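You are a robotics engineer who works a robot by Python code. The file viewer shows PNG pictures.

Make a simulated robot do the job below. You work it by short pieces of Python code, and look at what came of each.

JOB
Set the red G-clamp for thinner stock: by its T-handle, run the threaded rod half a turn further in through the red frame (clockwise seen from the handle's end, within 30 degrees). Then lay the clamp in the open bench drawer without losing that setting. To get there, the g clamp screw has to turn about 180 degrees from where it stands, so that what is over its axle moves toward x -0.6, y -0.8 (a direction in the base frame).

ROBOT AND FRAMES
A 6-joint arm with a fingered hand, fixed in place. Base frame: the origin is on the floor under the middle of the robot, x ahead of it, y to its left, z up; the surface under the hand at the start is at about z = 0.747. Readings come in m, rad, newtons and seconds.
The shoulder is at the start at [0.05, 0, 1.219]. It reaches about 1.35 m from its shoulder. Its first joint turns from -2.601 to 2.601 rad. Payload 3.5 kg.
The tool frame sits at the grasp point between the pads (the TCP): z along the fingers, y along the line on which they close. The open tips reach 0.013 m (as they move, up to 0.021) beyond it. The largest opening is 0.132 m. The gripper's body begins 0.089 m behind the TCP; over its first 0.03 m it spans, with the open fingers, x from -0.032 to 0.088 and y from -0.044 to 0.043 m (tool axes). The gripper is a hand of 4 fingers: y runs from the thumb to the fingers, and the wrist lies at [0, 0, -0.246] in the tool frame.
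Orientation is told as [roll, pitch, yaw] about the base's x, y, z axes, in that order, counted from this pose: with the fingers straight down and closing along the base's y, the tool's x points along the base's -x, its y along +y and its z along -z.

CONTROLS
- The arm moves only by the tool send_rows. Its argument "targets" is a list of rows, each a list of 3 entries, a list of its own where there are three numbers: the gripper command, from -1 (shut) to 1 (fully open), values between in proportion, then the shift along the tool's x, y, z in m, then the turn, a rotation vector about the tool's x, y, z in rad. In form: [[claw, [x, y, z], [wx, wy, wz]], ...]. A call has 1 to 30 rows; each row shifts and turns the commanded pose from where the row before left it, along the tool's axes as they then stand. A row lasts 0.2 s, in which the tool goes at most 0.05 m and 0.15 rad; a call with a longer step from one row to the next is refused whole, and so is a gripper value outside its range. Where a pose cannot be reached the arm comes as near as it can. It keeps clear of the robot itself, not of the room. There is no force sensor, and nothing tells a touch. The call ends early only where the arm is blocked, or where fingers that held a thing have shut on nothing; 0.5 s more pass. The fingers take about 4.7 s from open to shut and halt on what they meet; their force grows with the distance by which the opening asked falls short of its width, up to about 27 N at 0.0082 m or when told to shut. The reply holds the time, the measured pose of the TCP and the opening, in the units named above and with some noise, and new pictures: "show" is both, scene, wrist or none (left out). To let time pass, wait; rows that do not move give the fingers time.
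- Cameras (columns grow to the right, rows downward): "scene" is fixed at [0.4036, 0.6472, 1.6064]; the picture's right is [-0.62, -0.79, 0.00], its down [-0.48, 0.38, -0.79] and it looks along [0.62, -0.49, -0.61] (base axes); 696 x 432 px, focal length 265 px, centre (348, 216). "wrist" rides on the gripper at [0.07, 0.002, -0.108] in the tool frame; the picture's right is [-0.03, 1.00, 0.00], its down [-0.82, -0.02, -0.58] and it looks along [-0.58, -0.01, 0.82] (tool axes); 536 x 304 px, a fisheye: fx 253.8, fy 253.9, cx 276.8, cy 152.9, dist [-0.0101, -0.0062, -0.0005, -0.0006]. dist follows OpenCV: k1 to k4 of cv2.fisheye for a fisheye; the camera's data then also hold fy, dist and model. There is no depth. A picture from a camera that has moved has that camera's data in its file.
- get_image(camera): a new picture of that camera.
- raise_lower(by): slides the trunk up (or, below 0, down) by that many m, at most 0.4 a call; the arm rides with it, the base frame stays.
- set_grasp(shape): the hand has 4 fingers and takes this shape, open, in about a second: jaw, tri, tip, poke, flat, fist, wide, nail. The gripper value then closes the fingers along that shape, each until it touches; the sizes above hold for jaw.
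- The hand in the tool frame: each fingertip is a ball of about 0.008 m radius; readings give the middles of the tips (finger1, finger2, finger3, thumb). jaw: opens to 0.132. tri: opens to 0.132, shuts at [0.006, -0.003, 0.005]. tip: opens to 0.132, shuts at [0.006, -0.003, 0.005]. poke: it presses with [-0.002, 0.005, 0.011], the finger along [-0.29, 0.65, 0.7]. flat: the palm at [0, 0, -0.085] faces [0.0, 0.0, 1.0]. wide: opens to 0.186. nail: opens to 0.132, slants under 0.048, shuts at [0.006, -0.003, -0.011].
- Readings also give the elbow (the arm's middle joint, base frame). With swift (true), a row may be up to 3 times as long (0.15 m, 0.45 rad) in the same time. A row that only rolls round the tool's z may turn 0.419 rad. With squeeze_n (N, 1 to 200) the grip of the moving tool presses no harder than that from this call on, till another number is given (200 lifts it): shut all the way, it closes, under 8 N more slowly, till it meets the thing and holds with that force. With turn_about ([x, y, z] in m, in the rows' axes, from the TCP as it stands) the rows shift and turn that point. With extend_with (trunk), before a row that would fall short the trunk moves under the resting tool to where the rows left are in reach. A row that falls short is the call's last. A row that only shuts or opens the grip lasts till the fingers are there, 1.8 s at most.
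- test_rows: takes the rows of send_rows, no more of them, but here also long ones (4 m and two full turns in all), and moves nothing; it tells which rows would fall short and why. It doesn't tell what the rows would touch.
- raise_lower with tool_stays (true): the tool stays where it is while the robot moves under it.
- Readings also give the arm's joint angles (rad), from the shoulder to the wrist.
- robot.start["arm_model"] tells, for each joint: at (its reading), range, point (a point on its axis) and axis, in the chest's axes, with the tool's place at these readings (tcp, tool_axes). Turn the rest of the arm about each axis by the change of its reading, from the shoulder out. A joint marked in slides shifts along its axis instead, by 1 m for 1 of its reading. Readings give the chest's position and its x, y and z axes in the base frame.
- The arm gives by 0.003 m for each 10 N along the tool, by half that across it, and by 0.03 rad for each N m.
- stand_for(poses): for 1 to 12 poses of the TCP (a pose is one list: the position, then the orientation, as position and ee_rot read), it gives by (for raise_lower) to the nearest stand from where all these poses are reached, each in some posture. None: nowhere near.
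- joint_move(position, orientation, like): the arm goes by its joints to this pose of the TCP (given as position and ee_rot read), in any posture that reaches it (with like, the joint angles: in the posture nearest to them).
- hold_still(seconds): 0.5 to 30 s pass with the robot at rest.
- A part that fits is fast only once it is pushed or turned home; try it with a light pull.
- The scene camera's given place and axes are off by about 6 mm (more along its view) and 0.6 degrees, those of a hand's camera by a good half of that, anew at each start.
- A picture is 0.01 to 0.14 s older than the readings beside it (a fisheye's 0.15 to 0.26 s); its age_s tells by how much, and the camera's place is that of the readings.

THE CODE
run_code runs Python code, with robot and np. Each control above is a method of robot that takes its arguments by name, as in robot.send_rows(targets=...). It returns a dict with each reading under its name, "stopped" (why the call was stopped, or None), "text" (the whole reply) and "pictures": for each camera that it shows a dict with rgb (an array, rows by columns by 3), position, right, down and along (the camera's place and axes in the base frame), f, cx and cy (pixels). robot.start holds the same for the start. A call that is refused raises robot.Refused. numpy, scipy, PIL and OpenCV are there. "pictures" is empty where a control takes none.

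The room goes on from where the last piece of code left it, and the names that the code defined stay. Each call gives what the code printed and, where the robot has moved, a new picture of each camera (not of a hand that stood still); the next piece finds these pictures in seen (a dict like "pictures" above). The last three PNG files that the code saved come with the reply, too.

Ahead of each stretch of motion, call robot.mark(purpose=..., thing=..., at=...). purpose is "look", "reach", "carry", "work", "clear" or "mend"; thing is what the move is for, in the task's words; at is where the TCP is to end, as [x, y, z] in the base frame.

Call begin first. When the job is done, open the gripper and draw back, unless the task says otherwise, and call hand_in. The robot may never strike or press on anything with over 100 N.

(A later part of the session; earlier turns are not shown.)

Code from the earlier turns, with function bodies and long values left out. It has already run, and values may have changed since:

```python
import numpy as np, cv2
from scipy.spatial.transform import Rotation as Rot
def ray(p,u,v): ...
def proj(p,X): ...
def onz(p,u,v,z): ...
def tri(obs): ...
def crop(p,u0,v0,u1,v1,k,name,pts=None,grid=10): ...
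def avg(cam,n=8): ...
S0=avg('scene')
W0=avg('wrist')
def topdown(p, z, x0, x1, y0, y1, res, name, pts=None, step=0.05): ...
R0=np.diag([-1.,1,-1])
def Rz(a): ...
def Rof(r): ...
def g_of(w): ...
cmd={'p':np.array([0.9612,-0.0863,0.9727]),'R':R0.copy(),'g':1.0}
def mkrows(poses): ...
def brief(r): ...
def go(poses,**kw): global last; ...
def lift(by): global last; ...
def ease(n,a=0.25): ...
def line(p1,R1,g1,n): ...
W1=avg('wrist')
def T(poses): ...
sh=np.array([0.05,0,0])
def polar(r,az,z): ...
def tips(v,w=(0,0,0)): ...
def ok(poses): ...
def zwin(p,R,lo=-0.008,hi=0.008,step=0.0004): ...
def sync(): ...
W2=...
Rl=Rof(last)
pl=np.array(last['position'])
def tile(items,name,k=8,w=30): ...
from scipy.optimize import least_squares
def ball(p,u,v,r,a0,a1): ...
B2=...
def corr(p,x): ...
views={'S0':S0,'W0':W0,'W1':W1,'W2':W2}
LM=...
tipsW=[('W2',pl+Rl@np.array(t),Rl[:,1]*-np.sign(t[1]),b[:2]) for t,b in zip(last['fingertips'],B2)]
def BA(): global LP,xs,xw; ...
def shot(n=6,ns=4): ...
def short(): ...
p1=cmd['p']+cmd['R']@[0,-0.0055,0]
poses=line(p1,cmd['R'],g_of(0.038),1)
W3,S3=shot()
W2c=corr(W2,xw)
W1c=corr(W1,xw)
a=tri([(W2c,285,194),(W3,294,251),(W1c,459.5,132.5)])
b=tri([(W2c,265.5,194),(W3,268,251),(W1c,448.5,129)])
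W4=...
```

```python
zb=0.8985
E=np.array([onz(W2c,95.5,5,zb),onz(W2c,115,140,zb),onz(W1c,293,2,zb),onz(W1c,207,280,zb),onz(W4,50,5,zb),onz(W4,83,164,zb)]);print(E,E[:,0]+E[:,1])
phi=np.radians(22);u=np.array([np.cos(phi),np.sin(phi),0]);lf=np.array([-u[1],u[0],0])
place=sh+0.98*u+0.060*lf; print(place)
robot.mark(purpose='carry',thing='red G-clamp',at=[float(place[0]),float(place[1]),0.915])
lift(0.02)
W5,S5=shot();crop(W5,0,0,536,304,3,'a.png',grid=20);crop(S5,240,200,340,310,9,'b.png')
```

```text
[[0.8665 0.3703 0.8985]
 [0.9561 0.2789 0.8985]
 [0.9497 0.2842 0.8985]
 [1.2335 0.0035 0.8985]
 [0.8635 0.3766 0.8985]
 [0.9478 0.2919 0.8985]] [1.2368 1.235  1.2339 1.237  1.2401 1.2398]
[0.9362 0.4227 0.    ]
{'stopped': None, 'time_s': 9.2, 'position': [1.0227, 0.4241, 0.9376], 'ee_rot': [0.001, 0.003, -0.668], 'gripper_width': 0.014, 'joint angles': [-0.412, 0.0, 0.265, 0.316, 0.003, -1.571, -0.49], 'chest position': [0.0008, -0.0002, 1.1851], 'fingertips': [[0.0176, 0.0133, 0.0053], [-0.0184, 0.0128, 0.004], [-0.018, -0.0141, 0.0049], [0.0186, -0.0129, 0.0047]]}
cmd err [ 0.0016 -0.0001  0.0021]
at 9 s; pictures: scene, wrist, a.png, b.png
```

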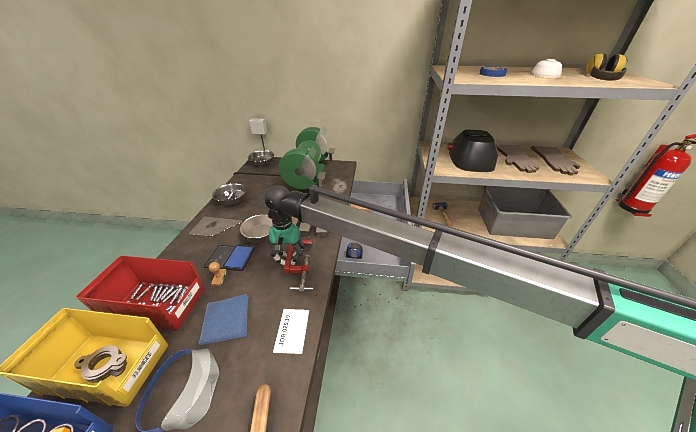

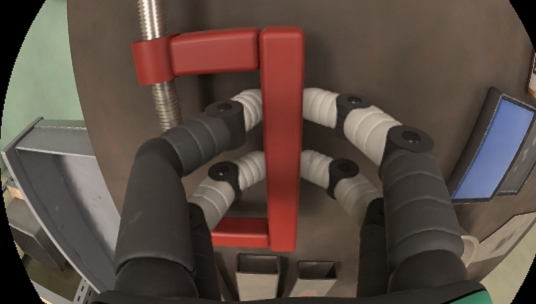

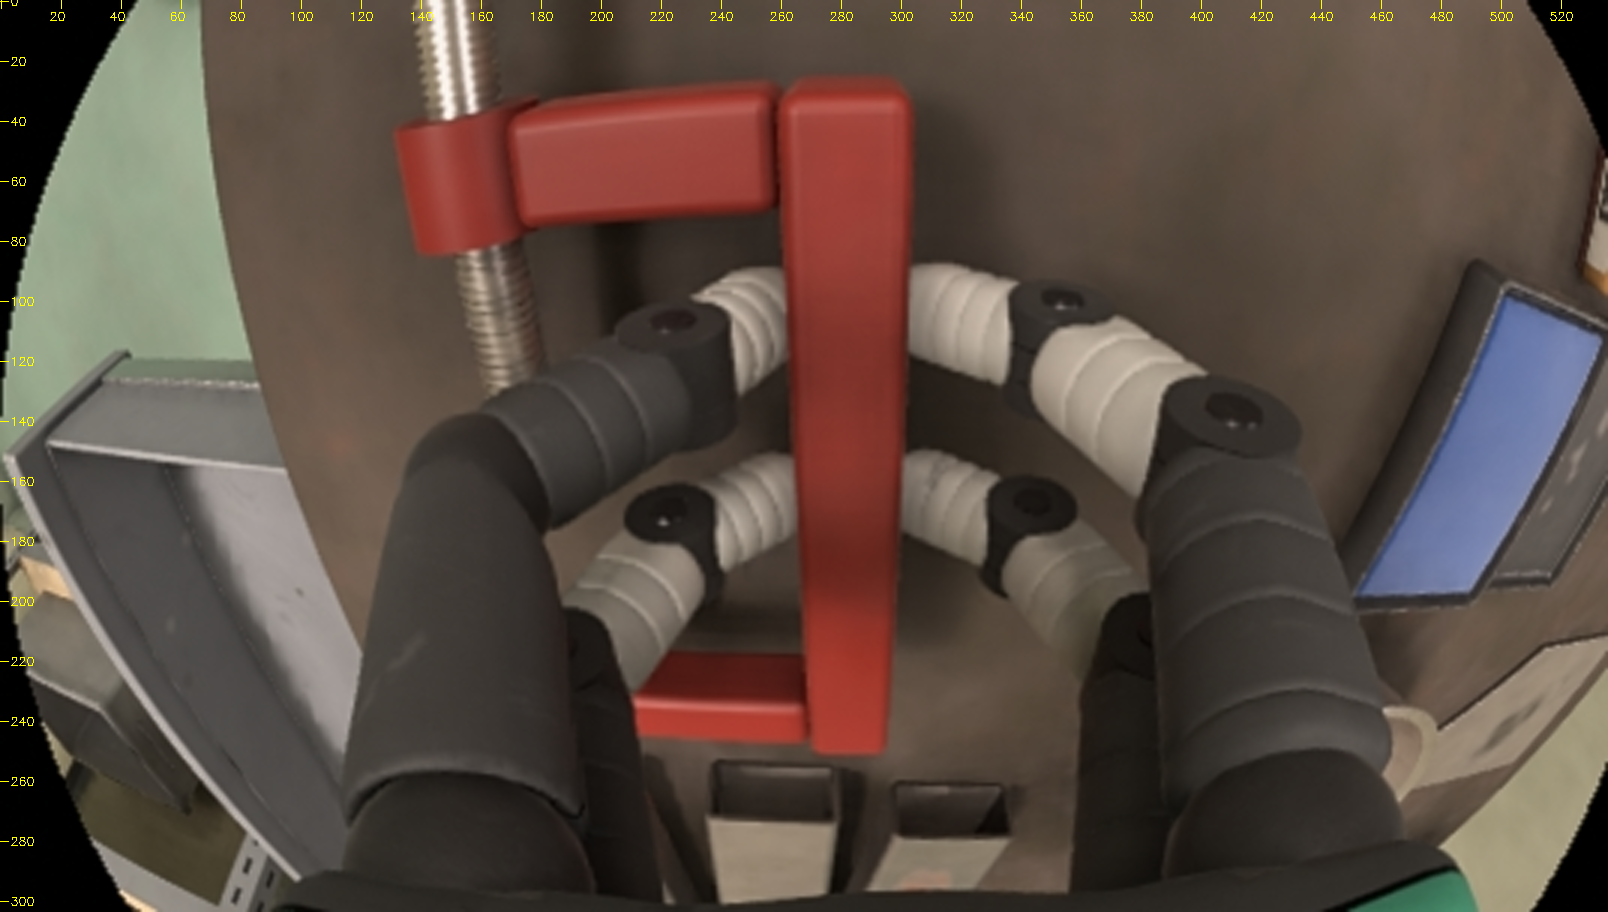

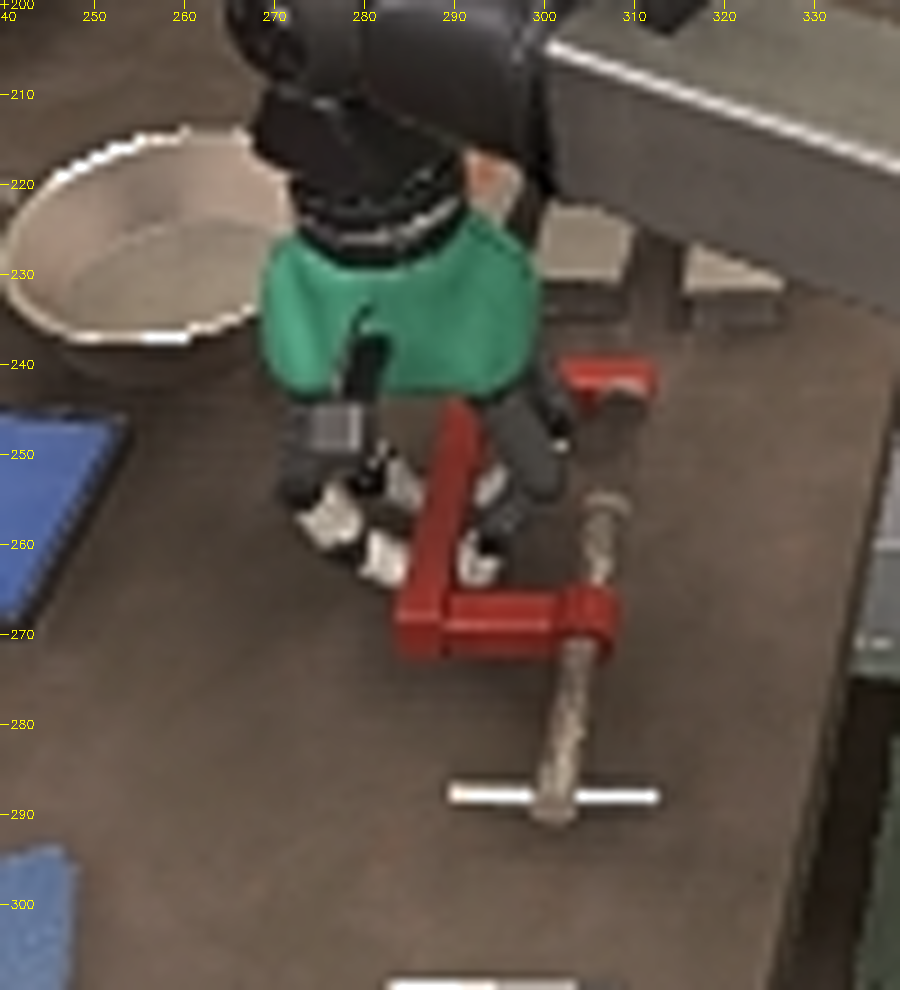

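```python
def fitz(poses,rng=0.005,step=0.0005):
    d=[dz for dz in np.arange(-rng,rng+1e-9,step) if ok([(g,np.array(q)+[0,0,dz],Q) for g,q,Q in poses])]
    if not d: print('no dz',T(poses)); return None
    dz=d[len(d)//2]; print('dz window',round(min(d),4),round(max(d),4),len(d))
    return [(g,np.array(q)+[0,0,dz],Q) for g,q,Q in poses]
sync()
place[2]=cmd['p'][2]
poses=fitz(line(place,Rz(phi)@R0,-1,12))
go(poses)
if not short():
    W6,S6=shot();crop(W6,0,0,536,304,3,'a.png',grid=20)
    lift(0.9152-last['position'][2])
    W7,S7=shot();crop(W7,0,0,536,304,3,'b.png',grid=20);crop(S7,260,220,370,330,9,'c.png')
```

```text
sync [1.0216 0.425  0.9358] [-0.     -0.     -0.6667]
dz window -0.003 0.0025 10
{'stopped': None, 'time_s': 11.9, 'position': [0.9381, 0.4246, 0.9377], 'ee_rot': [-0.001, -0.004, 0.383], 'gripper_width': 0.0141, 'joint angles': [-0.445, 0.0, 0.227, 0.274, 0.0, -1.567, -1.508], 'chest position': [-0.0, -0.0008, 1.1836], 'fingertips': [[0.0176, 0.0133, 0.0053], [-0.0184, 0.0128, 0.004], [-0.018, -0.0141, 0.0049], [0.0186, -0.0129, 0.0047]]}
cmd err [0.0019 0.0019 0.0014] [ 0.0006 -0.0041 -0.001 ]
{'stopped': None, 'time_s': 12.8, 'position': [0.937, 0.4226, 0.9149], 'ee_rot': [-0.008, -0.001, 0.382], 'gripper_width': 0.0141, 'joint angles': [-0.447, 0.0, 0.227, 0.276, -0.005, -1.571, -1.504], 'chest position': [0.0005, 0.0, 1.1619], 'fingertips': [[0.0176, 0.0133, 0.0053], [-0.0184, 0.0128, 0.004], [-0.018, -0.0141, 0.0049], [0.0185, -0.0139, 0.0043]]}
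cmd err [ 0.0008 -0.0001  0.0011]
at 13 s; pictures: scene, wrist, a.png, b.png, c.png
```

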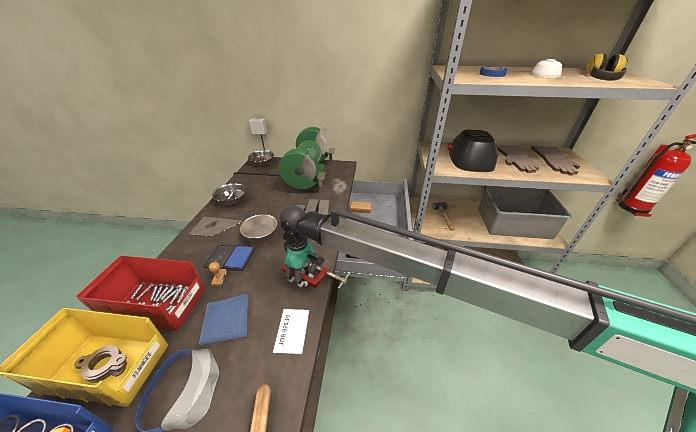

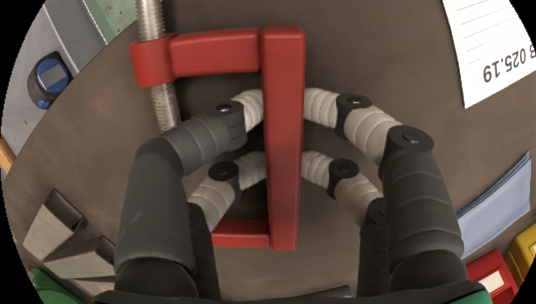

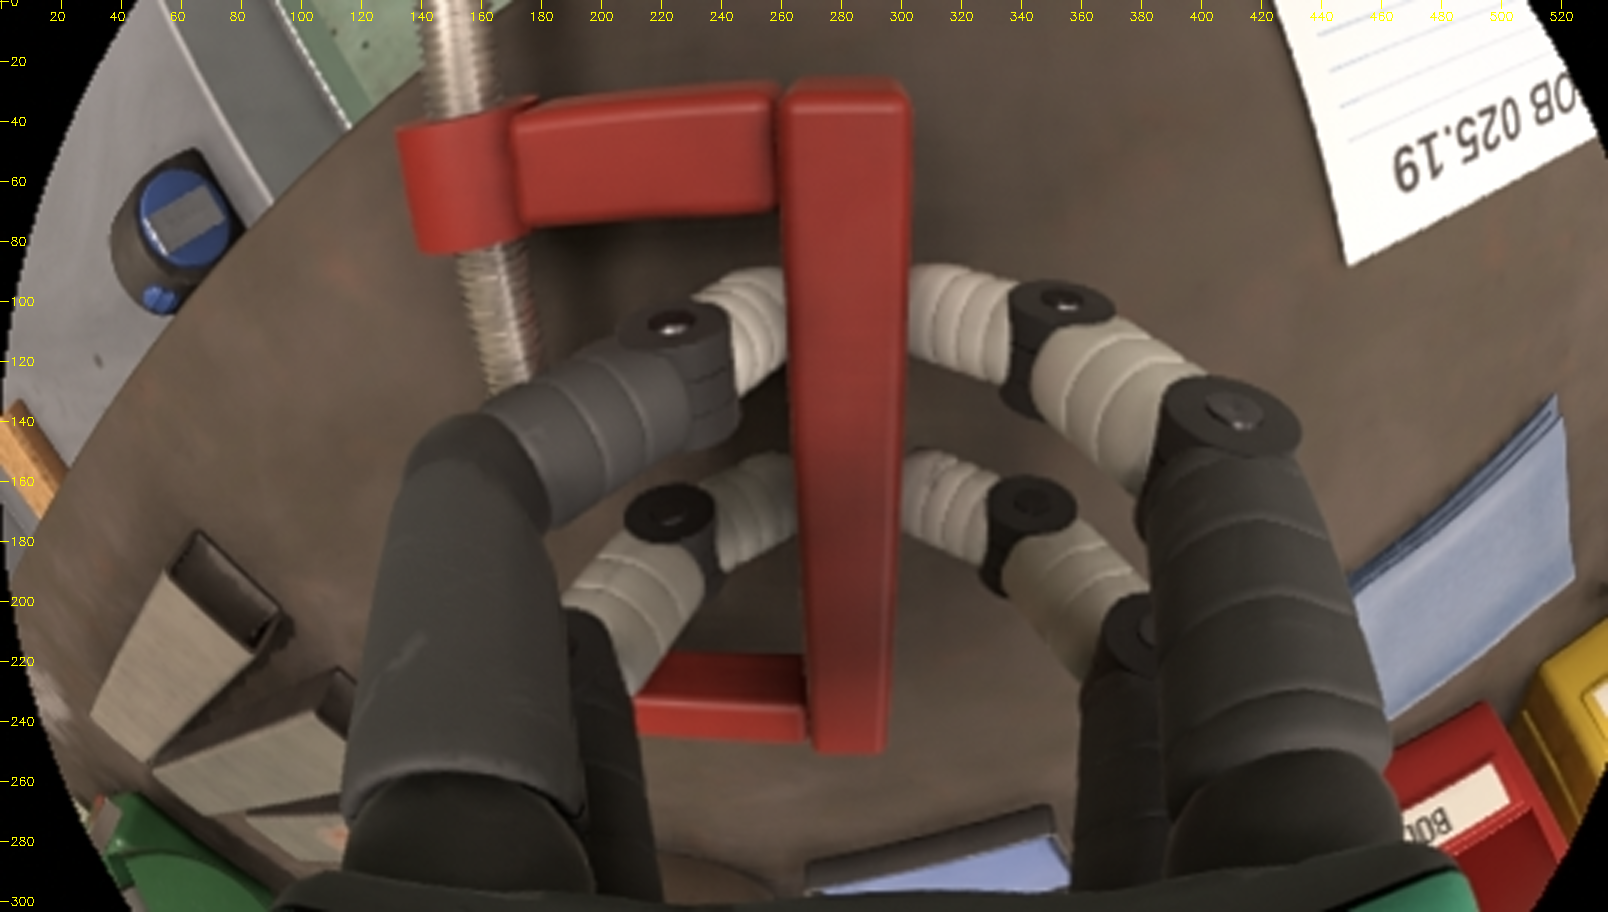

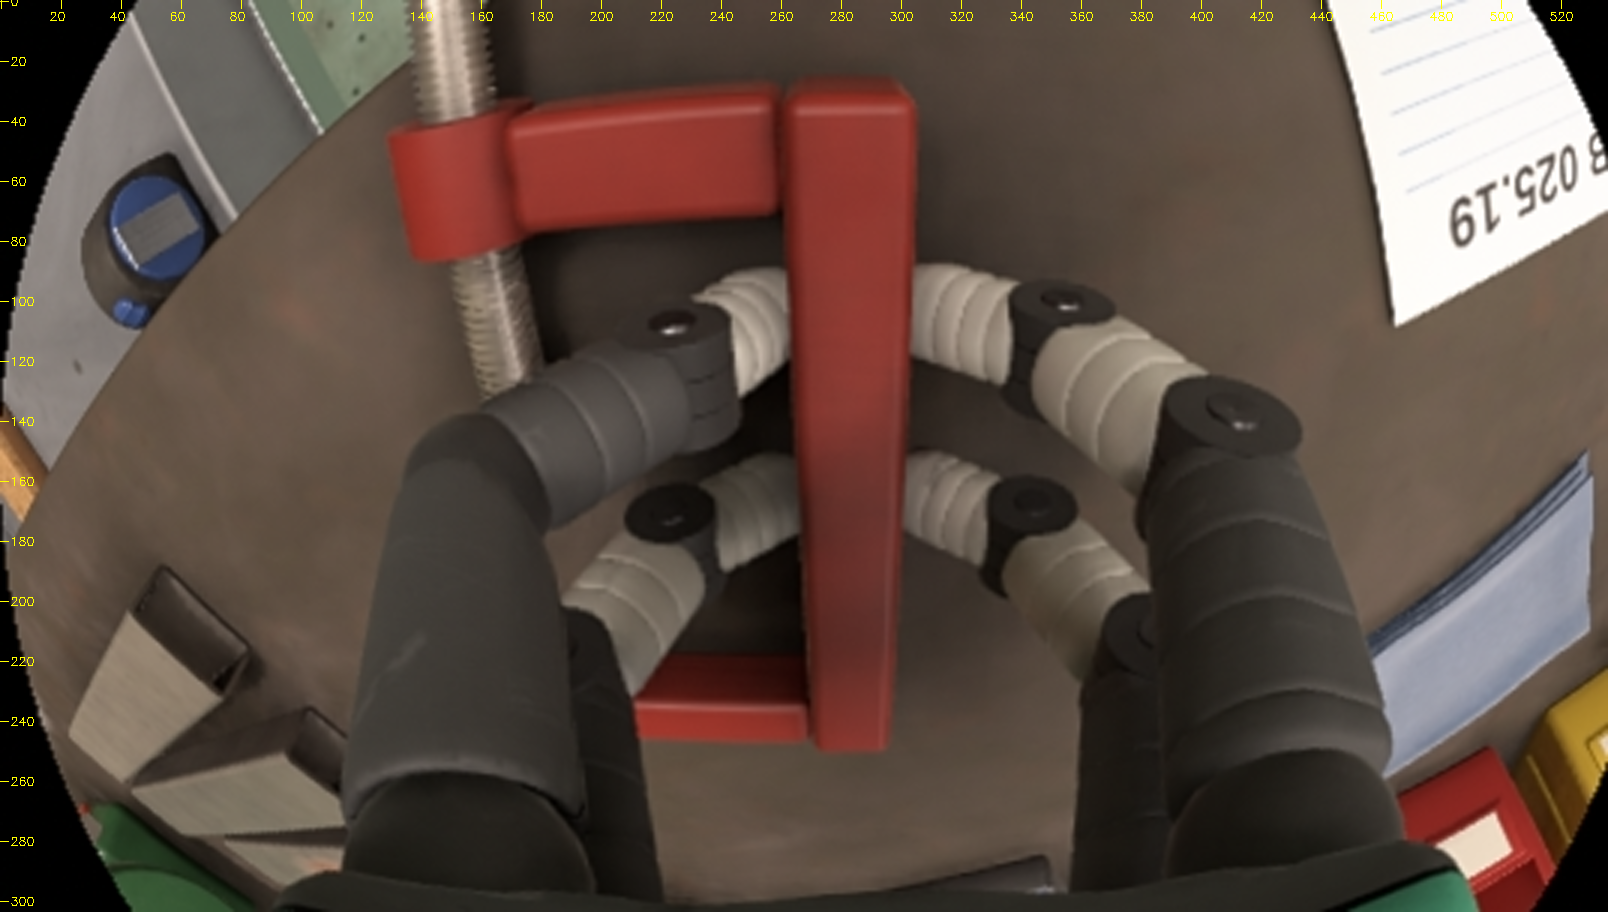

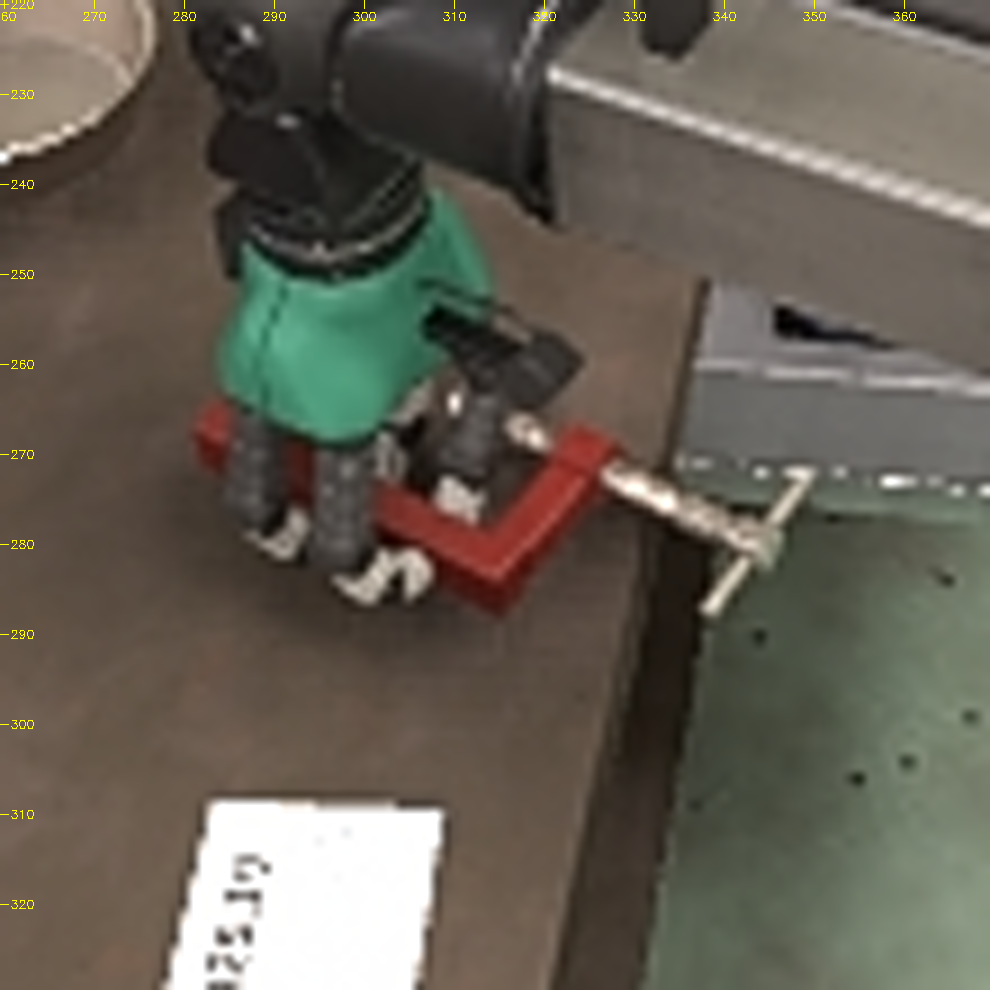

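```python
zr=0.9098
def pol(X): return np.hypot(X[0]-0.05,X[1]),np.degrees(np.arctan2(X[1],X[0]-0.05))
def ul(X): return np.array([(X-sh)@u,(X-sh)@lf,X[2]])
for n,X in {'rod0':onz(W7,149.5,2,zr),'rod1':onz(W7,166,115,zr),'barL':onz(S7,337.8,287.5,zr),'barR':onz(S7,349.5,271.3,zr),'hubend':onz(S7,345.7,280.4,zr),'boss':onz(S7,324.3,270.8,zr)}.items(): print(n,X,ul(X))
Rb=np.array([[0,0,1.],[1,0,0],[0,1,0]]);L=0.2463
def Rx(a): return Rot.from_rotvec([a,0,0]).as_matrix()
def Ry(a): return Rot.from_rotvec([0,a,0]).as_matrix()
def FK(az,rw,zw,j5,j6,j7):
    R=Rz(az)@Rx(j5)@Ry(-j6)@Rx(j7)@Rb
    return polar(rw,az,zw)+L*R[:,2],R
def sm(x): x=np.clip(x,0,1); return x*x*(3-2*x)
sync()
r0,a0=pol(cmd['p']);a0=np.radians(a0);zw=cmd['p'][2]+L
yaw0=Rot.from_matrix(cmd['R']@R0).as_euler('xyz')[2]; j70=a0-yaw0-np.pi/2
print(FK(a0,r0,zw,0,-np.pi/2,j70),j70)
gO=g_of(0.036)
def swing(n=21):
    out=[]
    for s in ease(n,0.22):
        th=s*np.pi/2; b=sm((s-0.33)/0.67); rt=r0+(0.80-r0)*sm((s-0.28)/0.72)
        p,R=FK(a0+(phi-a0)*b,rt-L*np.sin(th),zw,0.8*b,th-np.pi/2,j70+(-0.8-j70)*b)
        out.append((gO,p,R))
    return out
sw=swing()
rows=mkrows(sw);print(max(np.linalg.norm(r[1]) for r in rows),max(np.linalg.norm(r[2]) for r in rows))
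pe,Re=sw[-1][1:]
ext=[(gO,pe+0.055*u,Re)]+[(gO,pe+0.055*u,Re@Rz(a)) for a in np.linspace(0,np.pi,5)[1:]]
print(T(sw));print(T(sw+ext))
fitz(sw+ext)
print(pe,Re)
```

```text
rod0 [0.8921 0.3415 0.9098] [0.9087 0.0012 0.9098]
rod1 [0.9459 0.3609 0.9098] [ 0.9658 -0.001   0.9098]
barL [0.8337 0.3573 0.9098] [0.8605 0.0377 0.9098]
barR [0.8625 0.2874 0.9098] [ 0.861  -0.0378  0.9098]
hubend [0.8404 0.3206 0.9098] [0.8529 0.0012 0.9098]
boss [0.9164 0.3529 0.9098] [0.9355 0.0026 0.9098]
sync [0.9367 0.4229 0.9132] [0.     0.     0.3835]
(array([0.9367, 0.4229, 0.9132]), array([[-0.9274, -0.3742,  0.    ],
       [-0.3742,  0.9274,  0.    ],
       [-0.    ,  0.    , -1.    ]])) -1.5093120173501688
0.03317048837808712 0.22351228326820194
every row is in reach
every row is in reach
dz window -0.0025 0.0015 9
[0.7917 0.2997 1.1595] [[-0.3746  0.      0.9272]
 [ 0.9272 -0.      0.3746]
 [ 0.      1.      0.    ]]
at 13 s; pictures: scene, wrist
```

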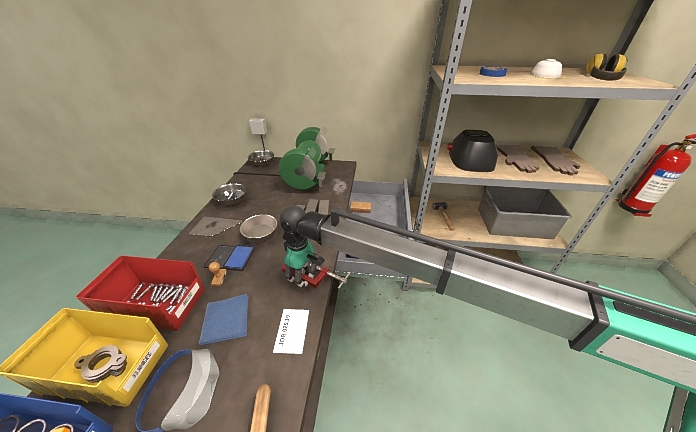

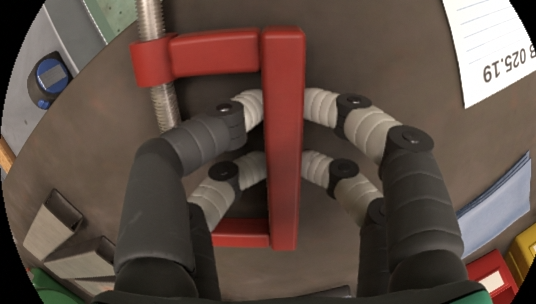

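```python
def reparam(fn,a=0.2,vmax=0.045,wmax=0.135,n=None):
    ss=np.linspace(0,1,201);P=[fn(s) for s in ss]
    d=[max(np.linalg.norm(P[i+1][1]-P[i][1])/vmax,Rot.from_matrix(P[i][2].T@P[i+1][2]).magnitude()/wmax) for i in range(200)]
    c=np.r_[0,np.cumsum(d)]
    n=n or int(np.ceil(c[-1]/(1-a)))
    return [fn(np.interp(e*c[-1],c,ss)) for e in ease(n,a)]
def fsw(s):
    th=s*np.pi/2; b=sm((s-0.33)/0.67); rt=r0+(0.805-r0)*sm((s-0.30)/0.70)
    return (gO,)+FK(a0+(phi-a0)*b,rt-L*np.sin(th),zw,0.8*b,th-np.pi/2,j70+(-0.8-j70)*b)
sw=reparam(fsw,a=0.25);print(len(sw))
for g,p,R in sw[:11]: print(ul(p+R@[0.018,-0.026,0.005]),ul(p+R@[0.018,0.026,0.005]))
sw=fitz(sw)
robot.mark(purpose='clear',thing='red G-clamp',at=[float(x) for x in cmd['p']])
go([(gO,cmd['p'],cmd['R'])]);short()
W8,S8=shot();crop(W8,0,0,536,304,3,'a.png',grid=20)
if last['gripper_width']>0.03:
    robot.mark(purpose='reach',thing='T-handle of the G-clamp',at=[float(x) for x in polar(0.857,phi,0.91)])
    go(sw);short();print(last['text'])
```

```text
24
[0.9626 0.0339 0.908 ] [0.9626 0.0859 0.9081]
[0.9628 0.0339 0.9076] [0.9628 0.0859 0.9078]
[0.9632 0.034  0.9075] [0.9632 0.086  0.9079]
[0.9638 0.034  0.9087] [0.9637 0.086  0.9093]
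[0.9647 0.0341 0.9124] [0.9646 0.0861 0.9133]
[0.966  0.0341 0.9203] [0.9658 0.0861 0.9216]
[0.9663 0.0342 0.9329] [0.9659 0.0862 0.9346]
[0.9563 0.0389 0.9463] [0.957  0.0907 0.9509]
[0.9425 0.046  0.9579] [0.9452 0.097  0.9674]
[0.9284 0.0529 0.969 ] [0.9329 0.1025 0.984 ]
[0.9145 0.059  0.9803] [0.9207 0.1063 1.0009]
dz window -0.002 0.0015 8
{'stopped': None, 'time_s': 14.3, 'position': [0.9366, 0.423, 0.9139], 'ee_rot': [-0.001, -0.002, 0.38], 'gripper_width': 0.0338, 'joint angles': [-0.445, 0.0, 0.227, 0.274, -0.003, -1.567, -1.504], 'chest position': [0.0003, -0.0007, 1.16], 'fingertips': [[0.0188, 0.0183, 0.0024], [-0.018, 0.017, 0.0026], [-0.0192, -0.0175, 0.003], [0.0174, -0.0223, 0.0046]]}
cmd err [-0.0001  0.0001  0.0007] [-0.0002 -0.0022 -0.0035]
{'stopped': None, 'time_s': 19.5, 'position': [0.7965, 0.3024, 1.1587], 'ee_rot': [1.568, 0.001, -1.181], 'gripper_width': 0.0367, 'joint angles': [-0.384, 0.0, 0.017, 0.061, 0.654, -0.005, -0.654], 'chest position': [0.0003, -0.0007, 1.1601], 'fingertips': [[0.0182, 0.0254, 0.0052], [-0.0179, 0.0261, 0.0051], [-0.0177, -0.0274, 0.0065], [0.0189, -0.0262, 0.0043]]}
cmd err [ 0.0001  0.0008 -0.0008] [-0.0001  0.003   0.0058]
time_s: 19.5
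position: [0.7965, 0.3024, 1.1587]
ee_rot: [1.568, 0.001, -1.181]
gripper_width: 0.0367
shape: jaw
fingertips: [[0.0182, 0.0254, 0.0052], [-0.0179, 0.0261, 0.0051], [-0.0177, -0.0274, 0.0065], [0.0189, -0.0262, 0.0043]]
joint angles: [-0.384, 0.0, 0.017, 0.061, 0.654, -0.005, -0.654]
elbow: [0.4776, 0.1716, 1.159]
joints allow a turn about the tool's z of: [4.363, -5.76]
trunk travel left (down, up): [-0.824, 0.146]
chest position: [0.0003, -0.0007, 1.1601]
chest axes: [[1.0, 0.0, 0.0], [0.0, 1.0, 0.0], [0.0, 0.0, 1.0]]
at 20 s; pictures: scene, wrist, a.png
```

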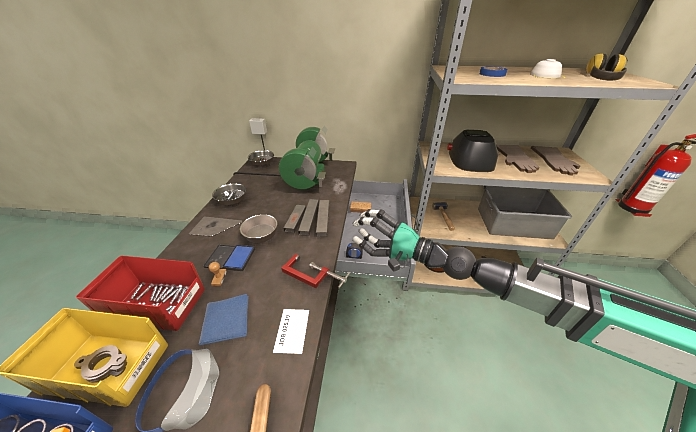

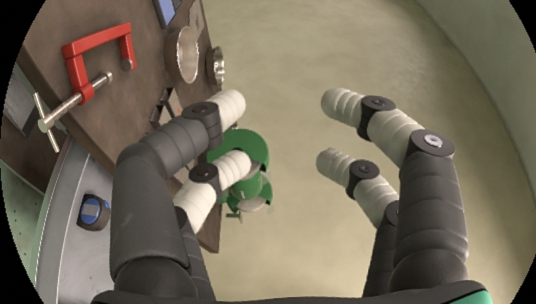

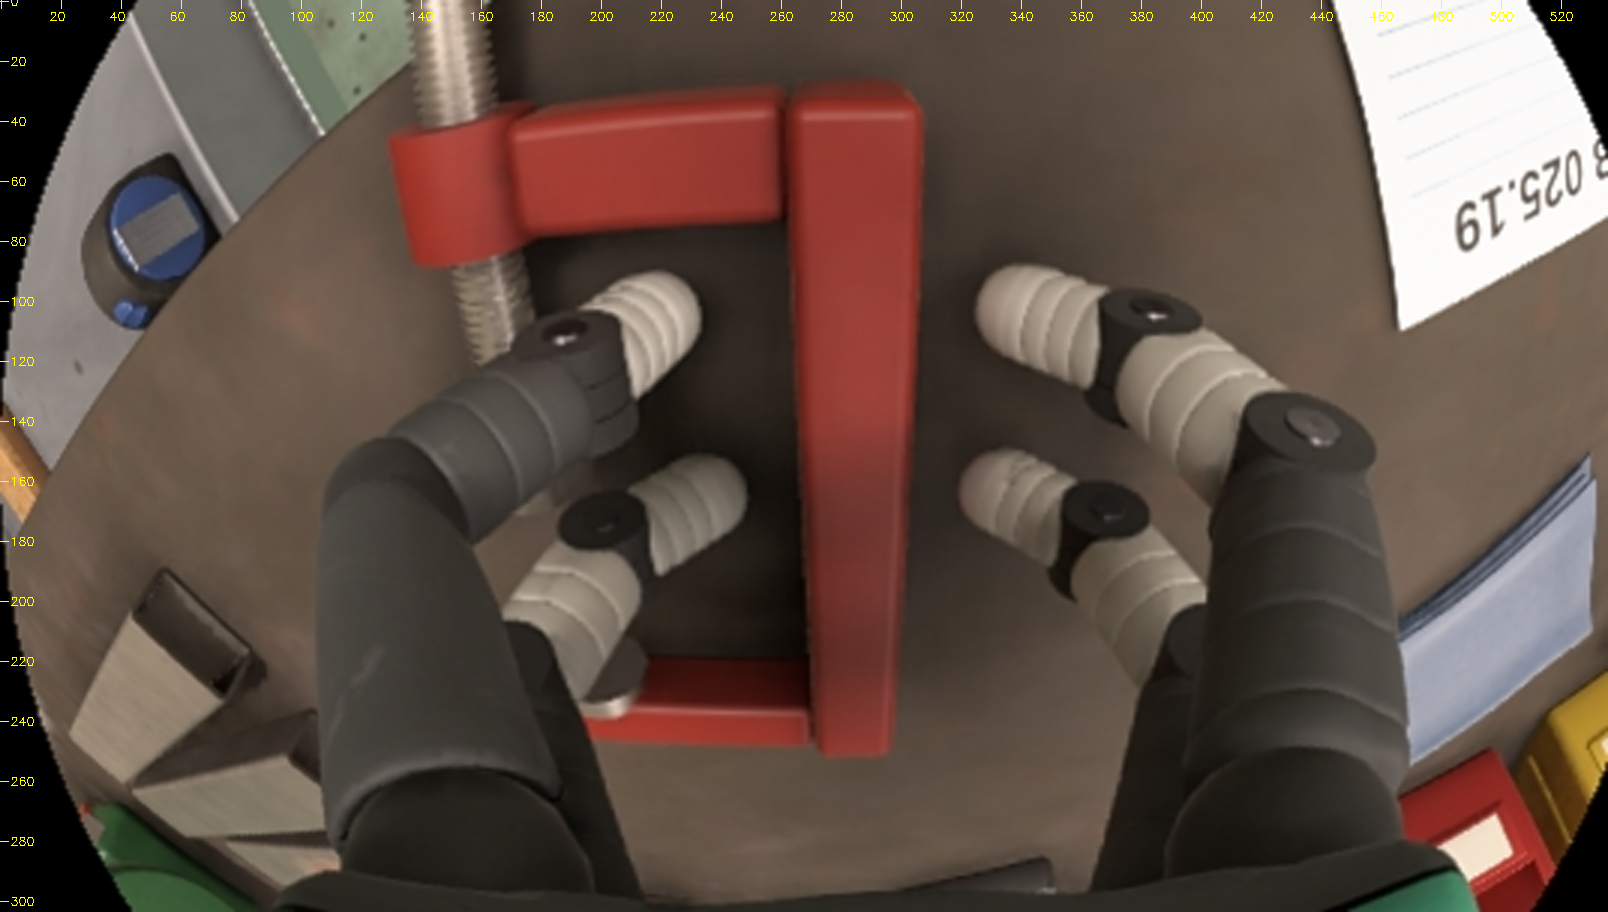

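```python
W9,S9=shot(8,8)
def UL(a,b,z): return sh+a*u+b*lf+[0,0,z]
model=[UL(0.861,0.0378,zr),UL(0.861,-0.0378,zr),UL(0.853,0,zr),UL(0.9355,0,zr)]
crop(W9,10,10,150,170,7,'a.png',pts=[proj(W9,X) for X in model])
crop(S9,270,240,360,300,12,'b.png',pts=[proj(S9,X) for X in model])
```

```text
at 20 s; pictures: a.png, b.png
```

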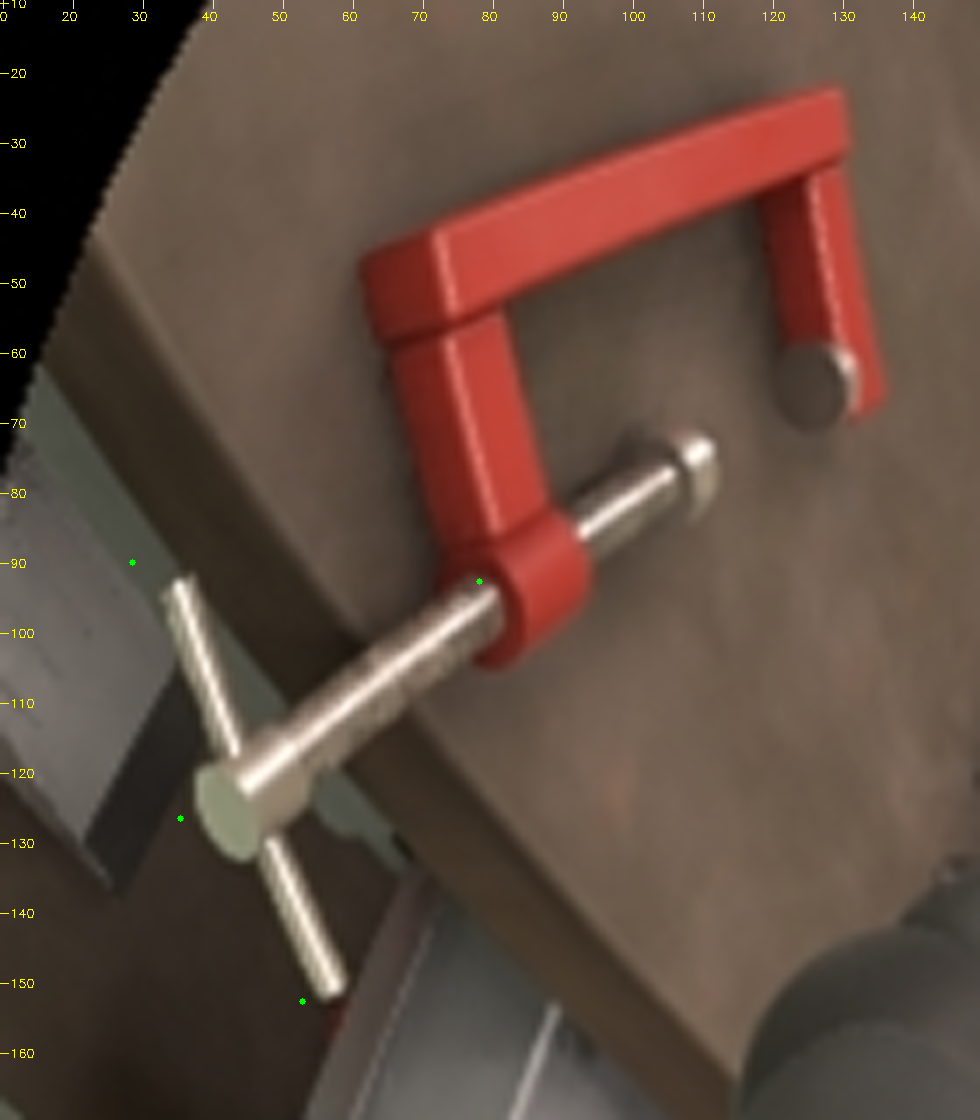

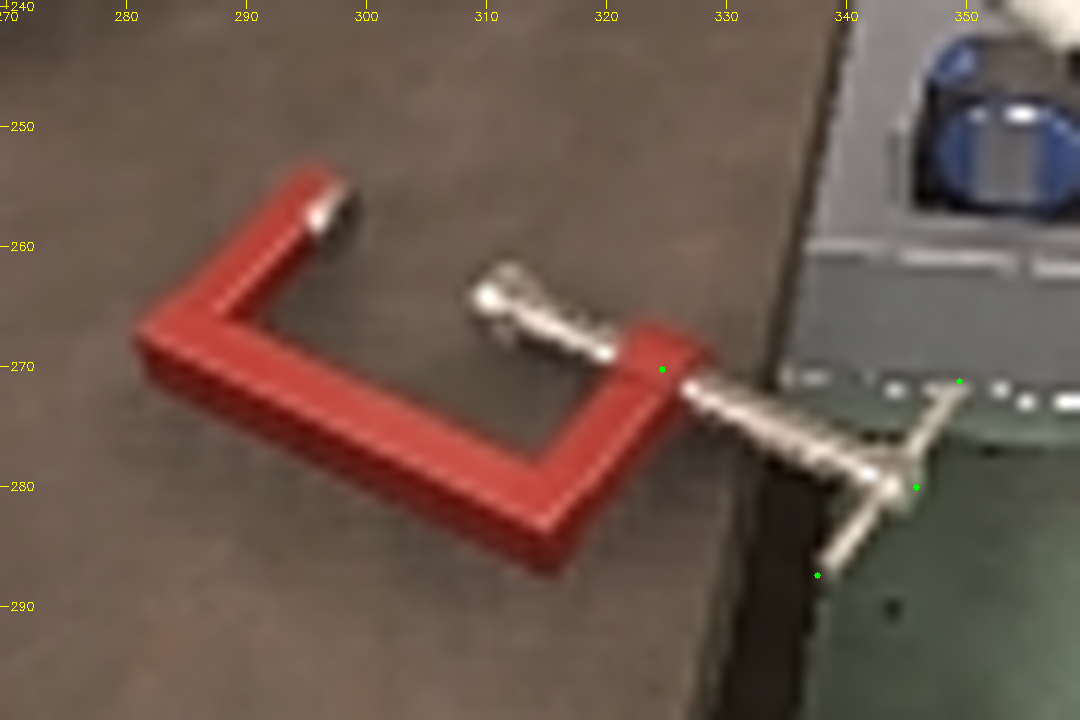

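```python
lift(0.910-last['position'][2])
W10,S10=shot(8,8)
crop(W10,0,0,536,304,3,'a.png',grid=20,pts=[proj(W10,X) for X in model])
crop(S10,270,240,420,340,8,'b.png',pts=[proj(S10,X) for X in model])
```

```text
{'stopped': None, 'time_s': 22.7, 'position': [0.7958, 0.3027, 0.9095], 'ee_rot': [1.567, 0.0, -1.184], 'gripper_width': 0.0367, 'joint angles': [-0.386, 0.0, 0.017, 0.061, 0.361, -0.003, -0.361], 'chest position': [0.0007, 0.0003, 0.9109], 'fingertips': [[0.0182, 0.0254, 0.0052], [-0.0179, 0.0261, 0.0051], [-0.0177, -0.0274, 0.0065], [0.0189, -0.0262, 0.0043]]}
cmd err [-0.0006  0.0011 -0.0013]
at 23 s; pictures: scene, wrist, a.png, b.png
```

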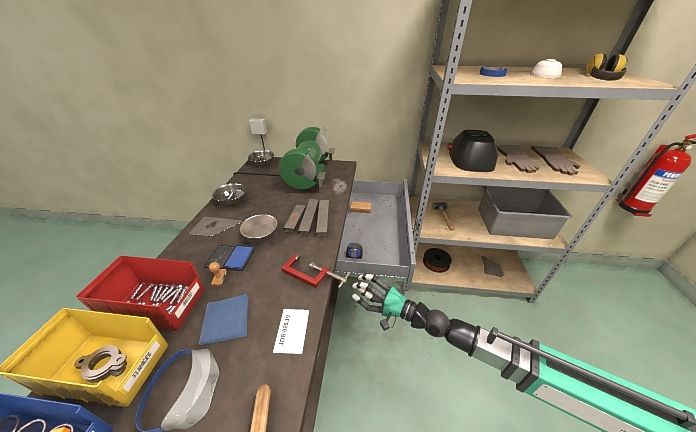

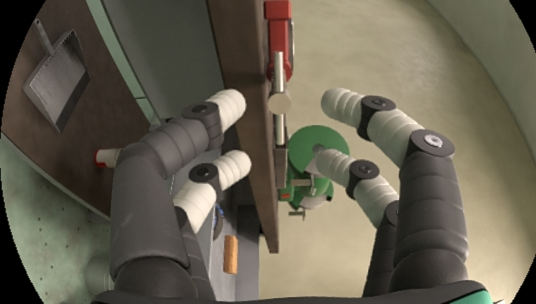

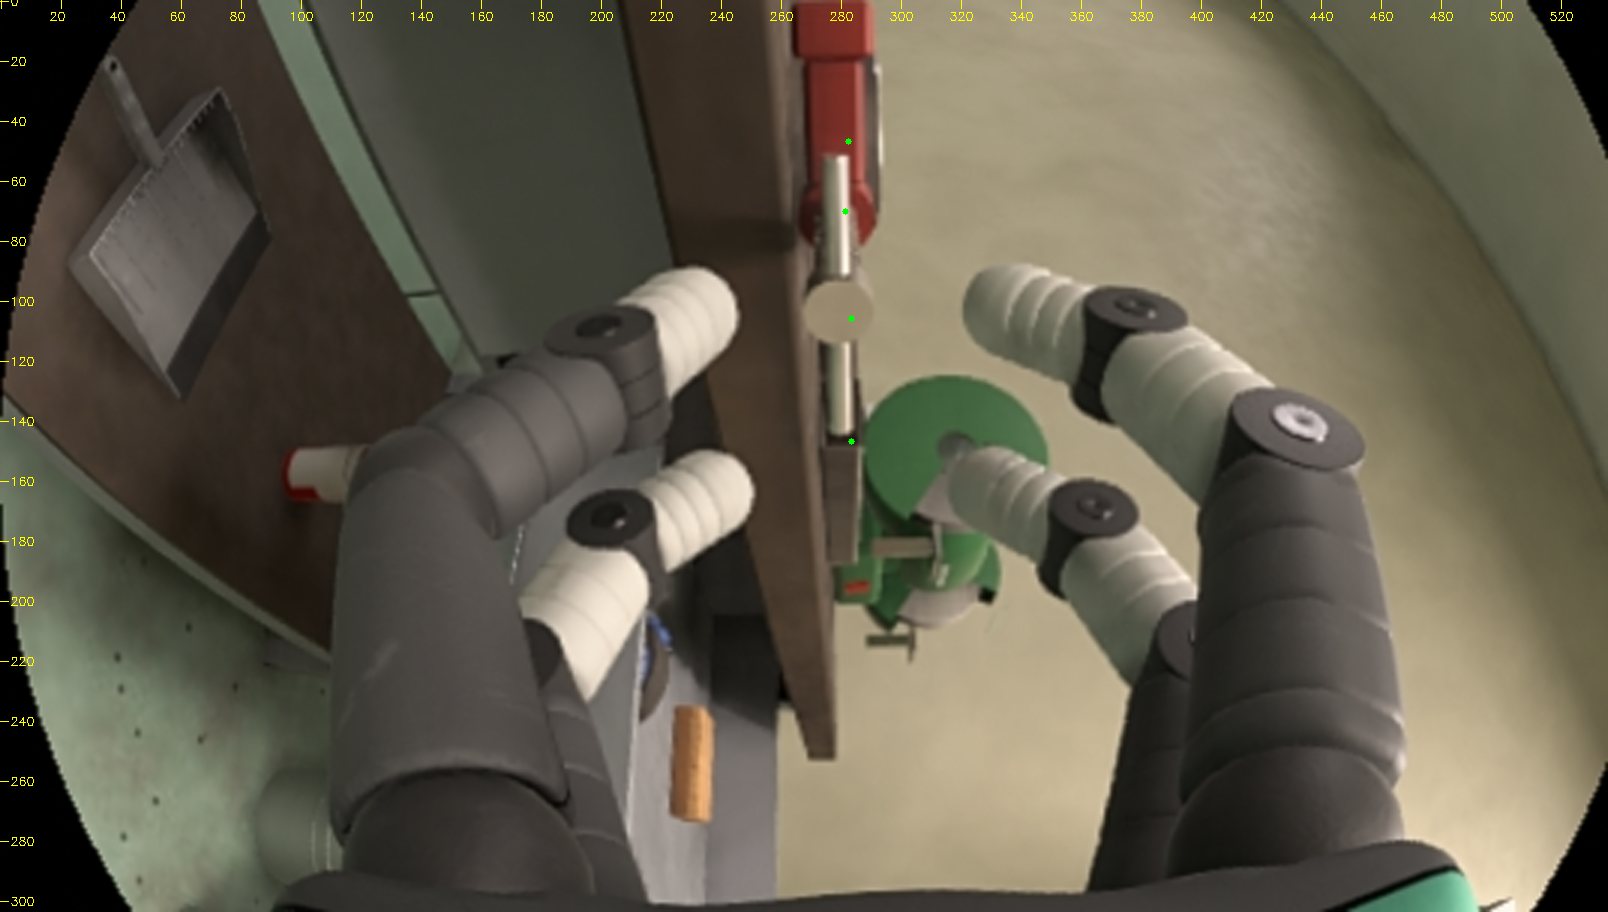

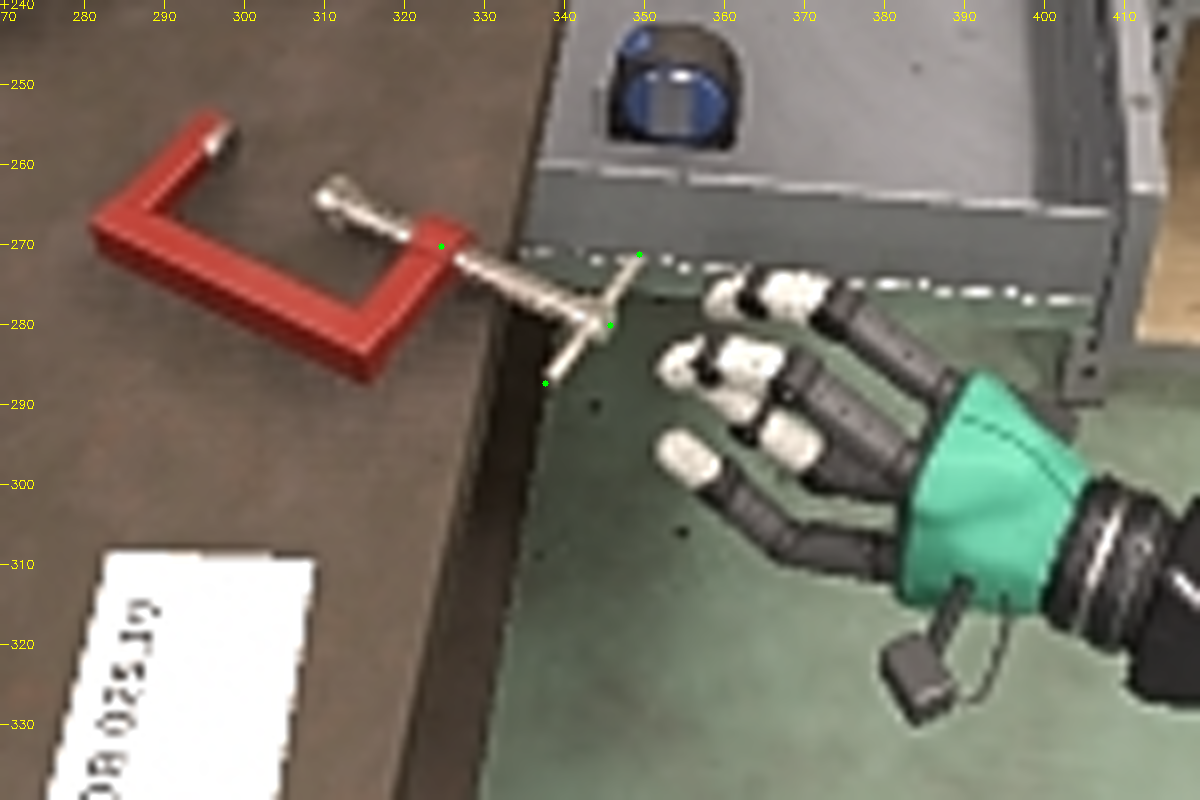

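```python
xw0,xs0=xw.copy(),xs.copy()
for k in('W3','W6','W7','W8','W9','W10'): views[k]=corr(globals()[k],-xw0)
views['S9']=corr(S9,-xs0)
tile([(W10,279,62),(W10,279,104),(W10,279,135),(W10,279,20),(W8,285,40),(W8,285,240),(W6,75,200),(W7,62,215),(W6,448,88),(W7,465,108),(S9,296,320),(W8,150,65)],'a.png',k=7)
```

```text
at 23 s; pictures: a.png
```

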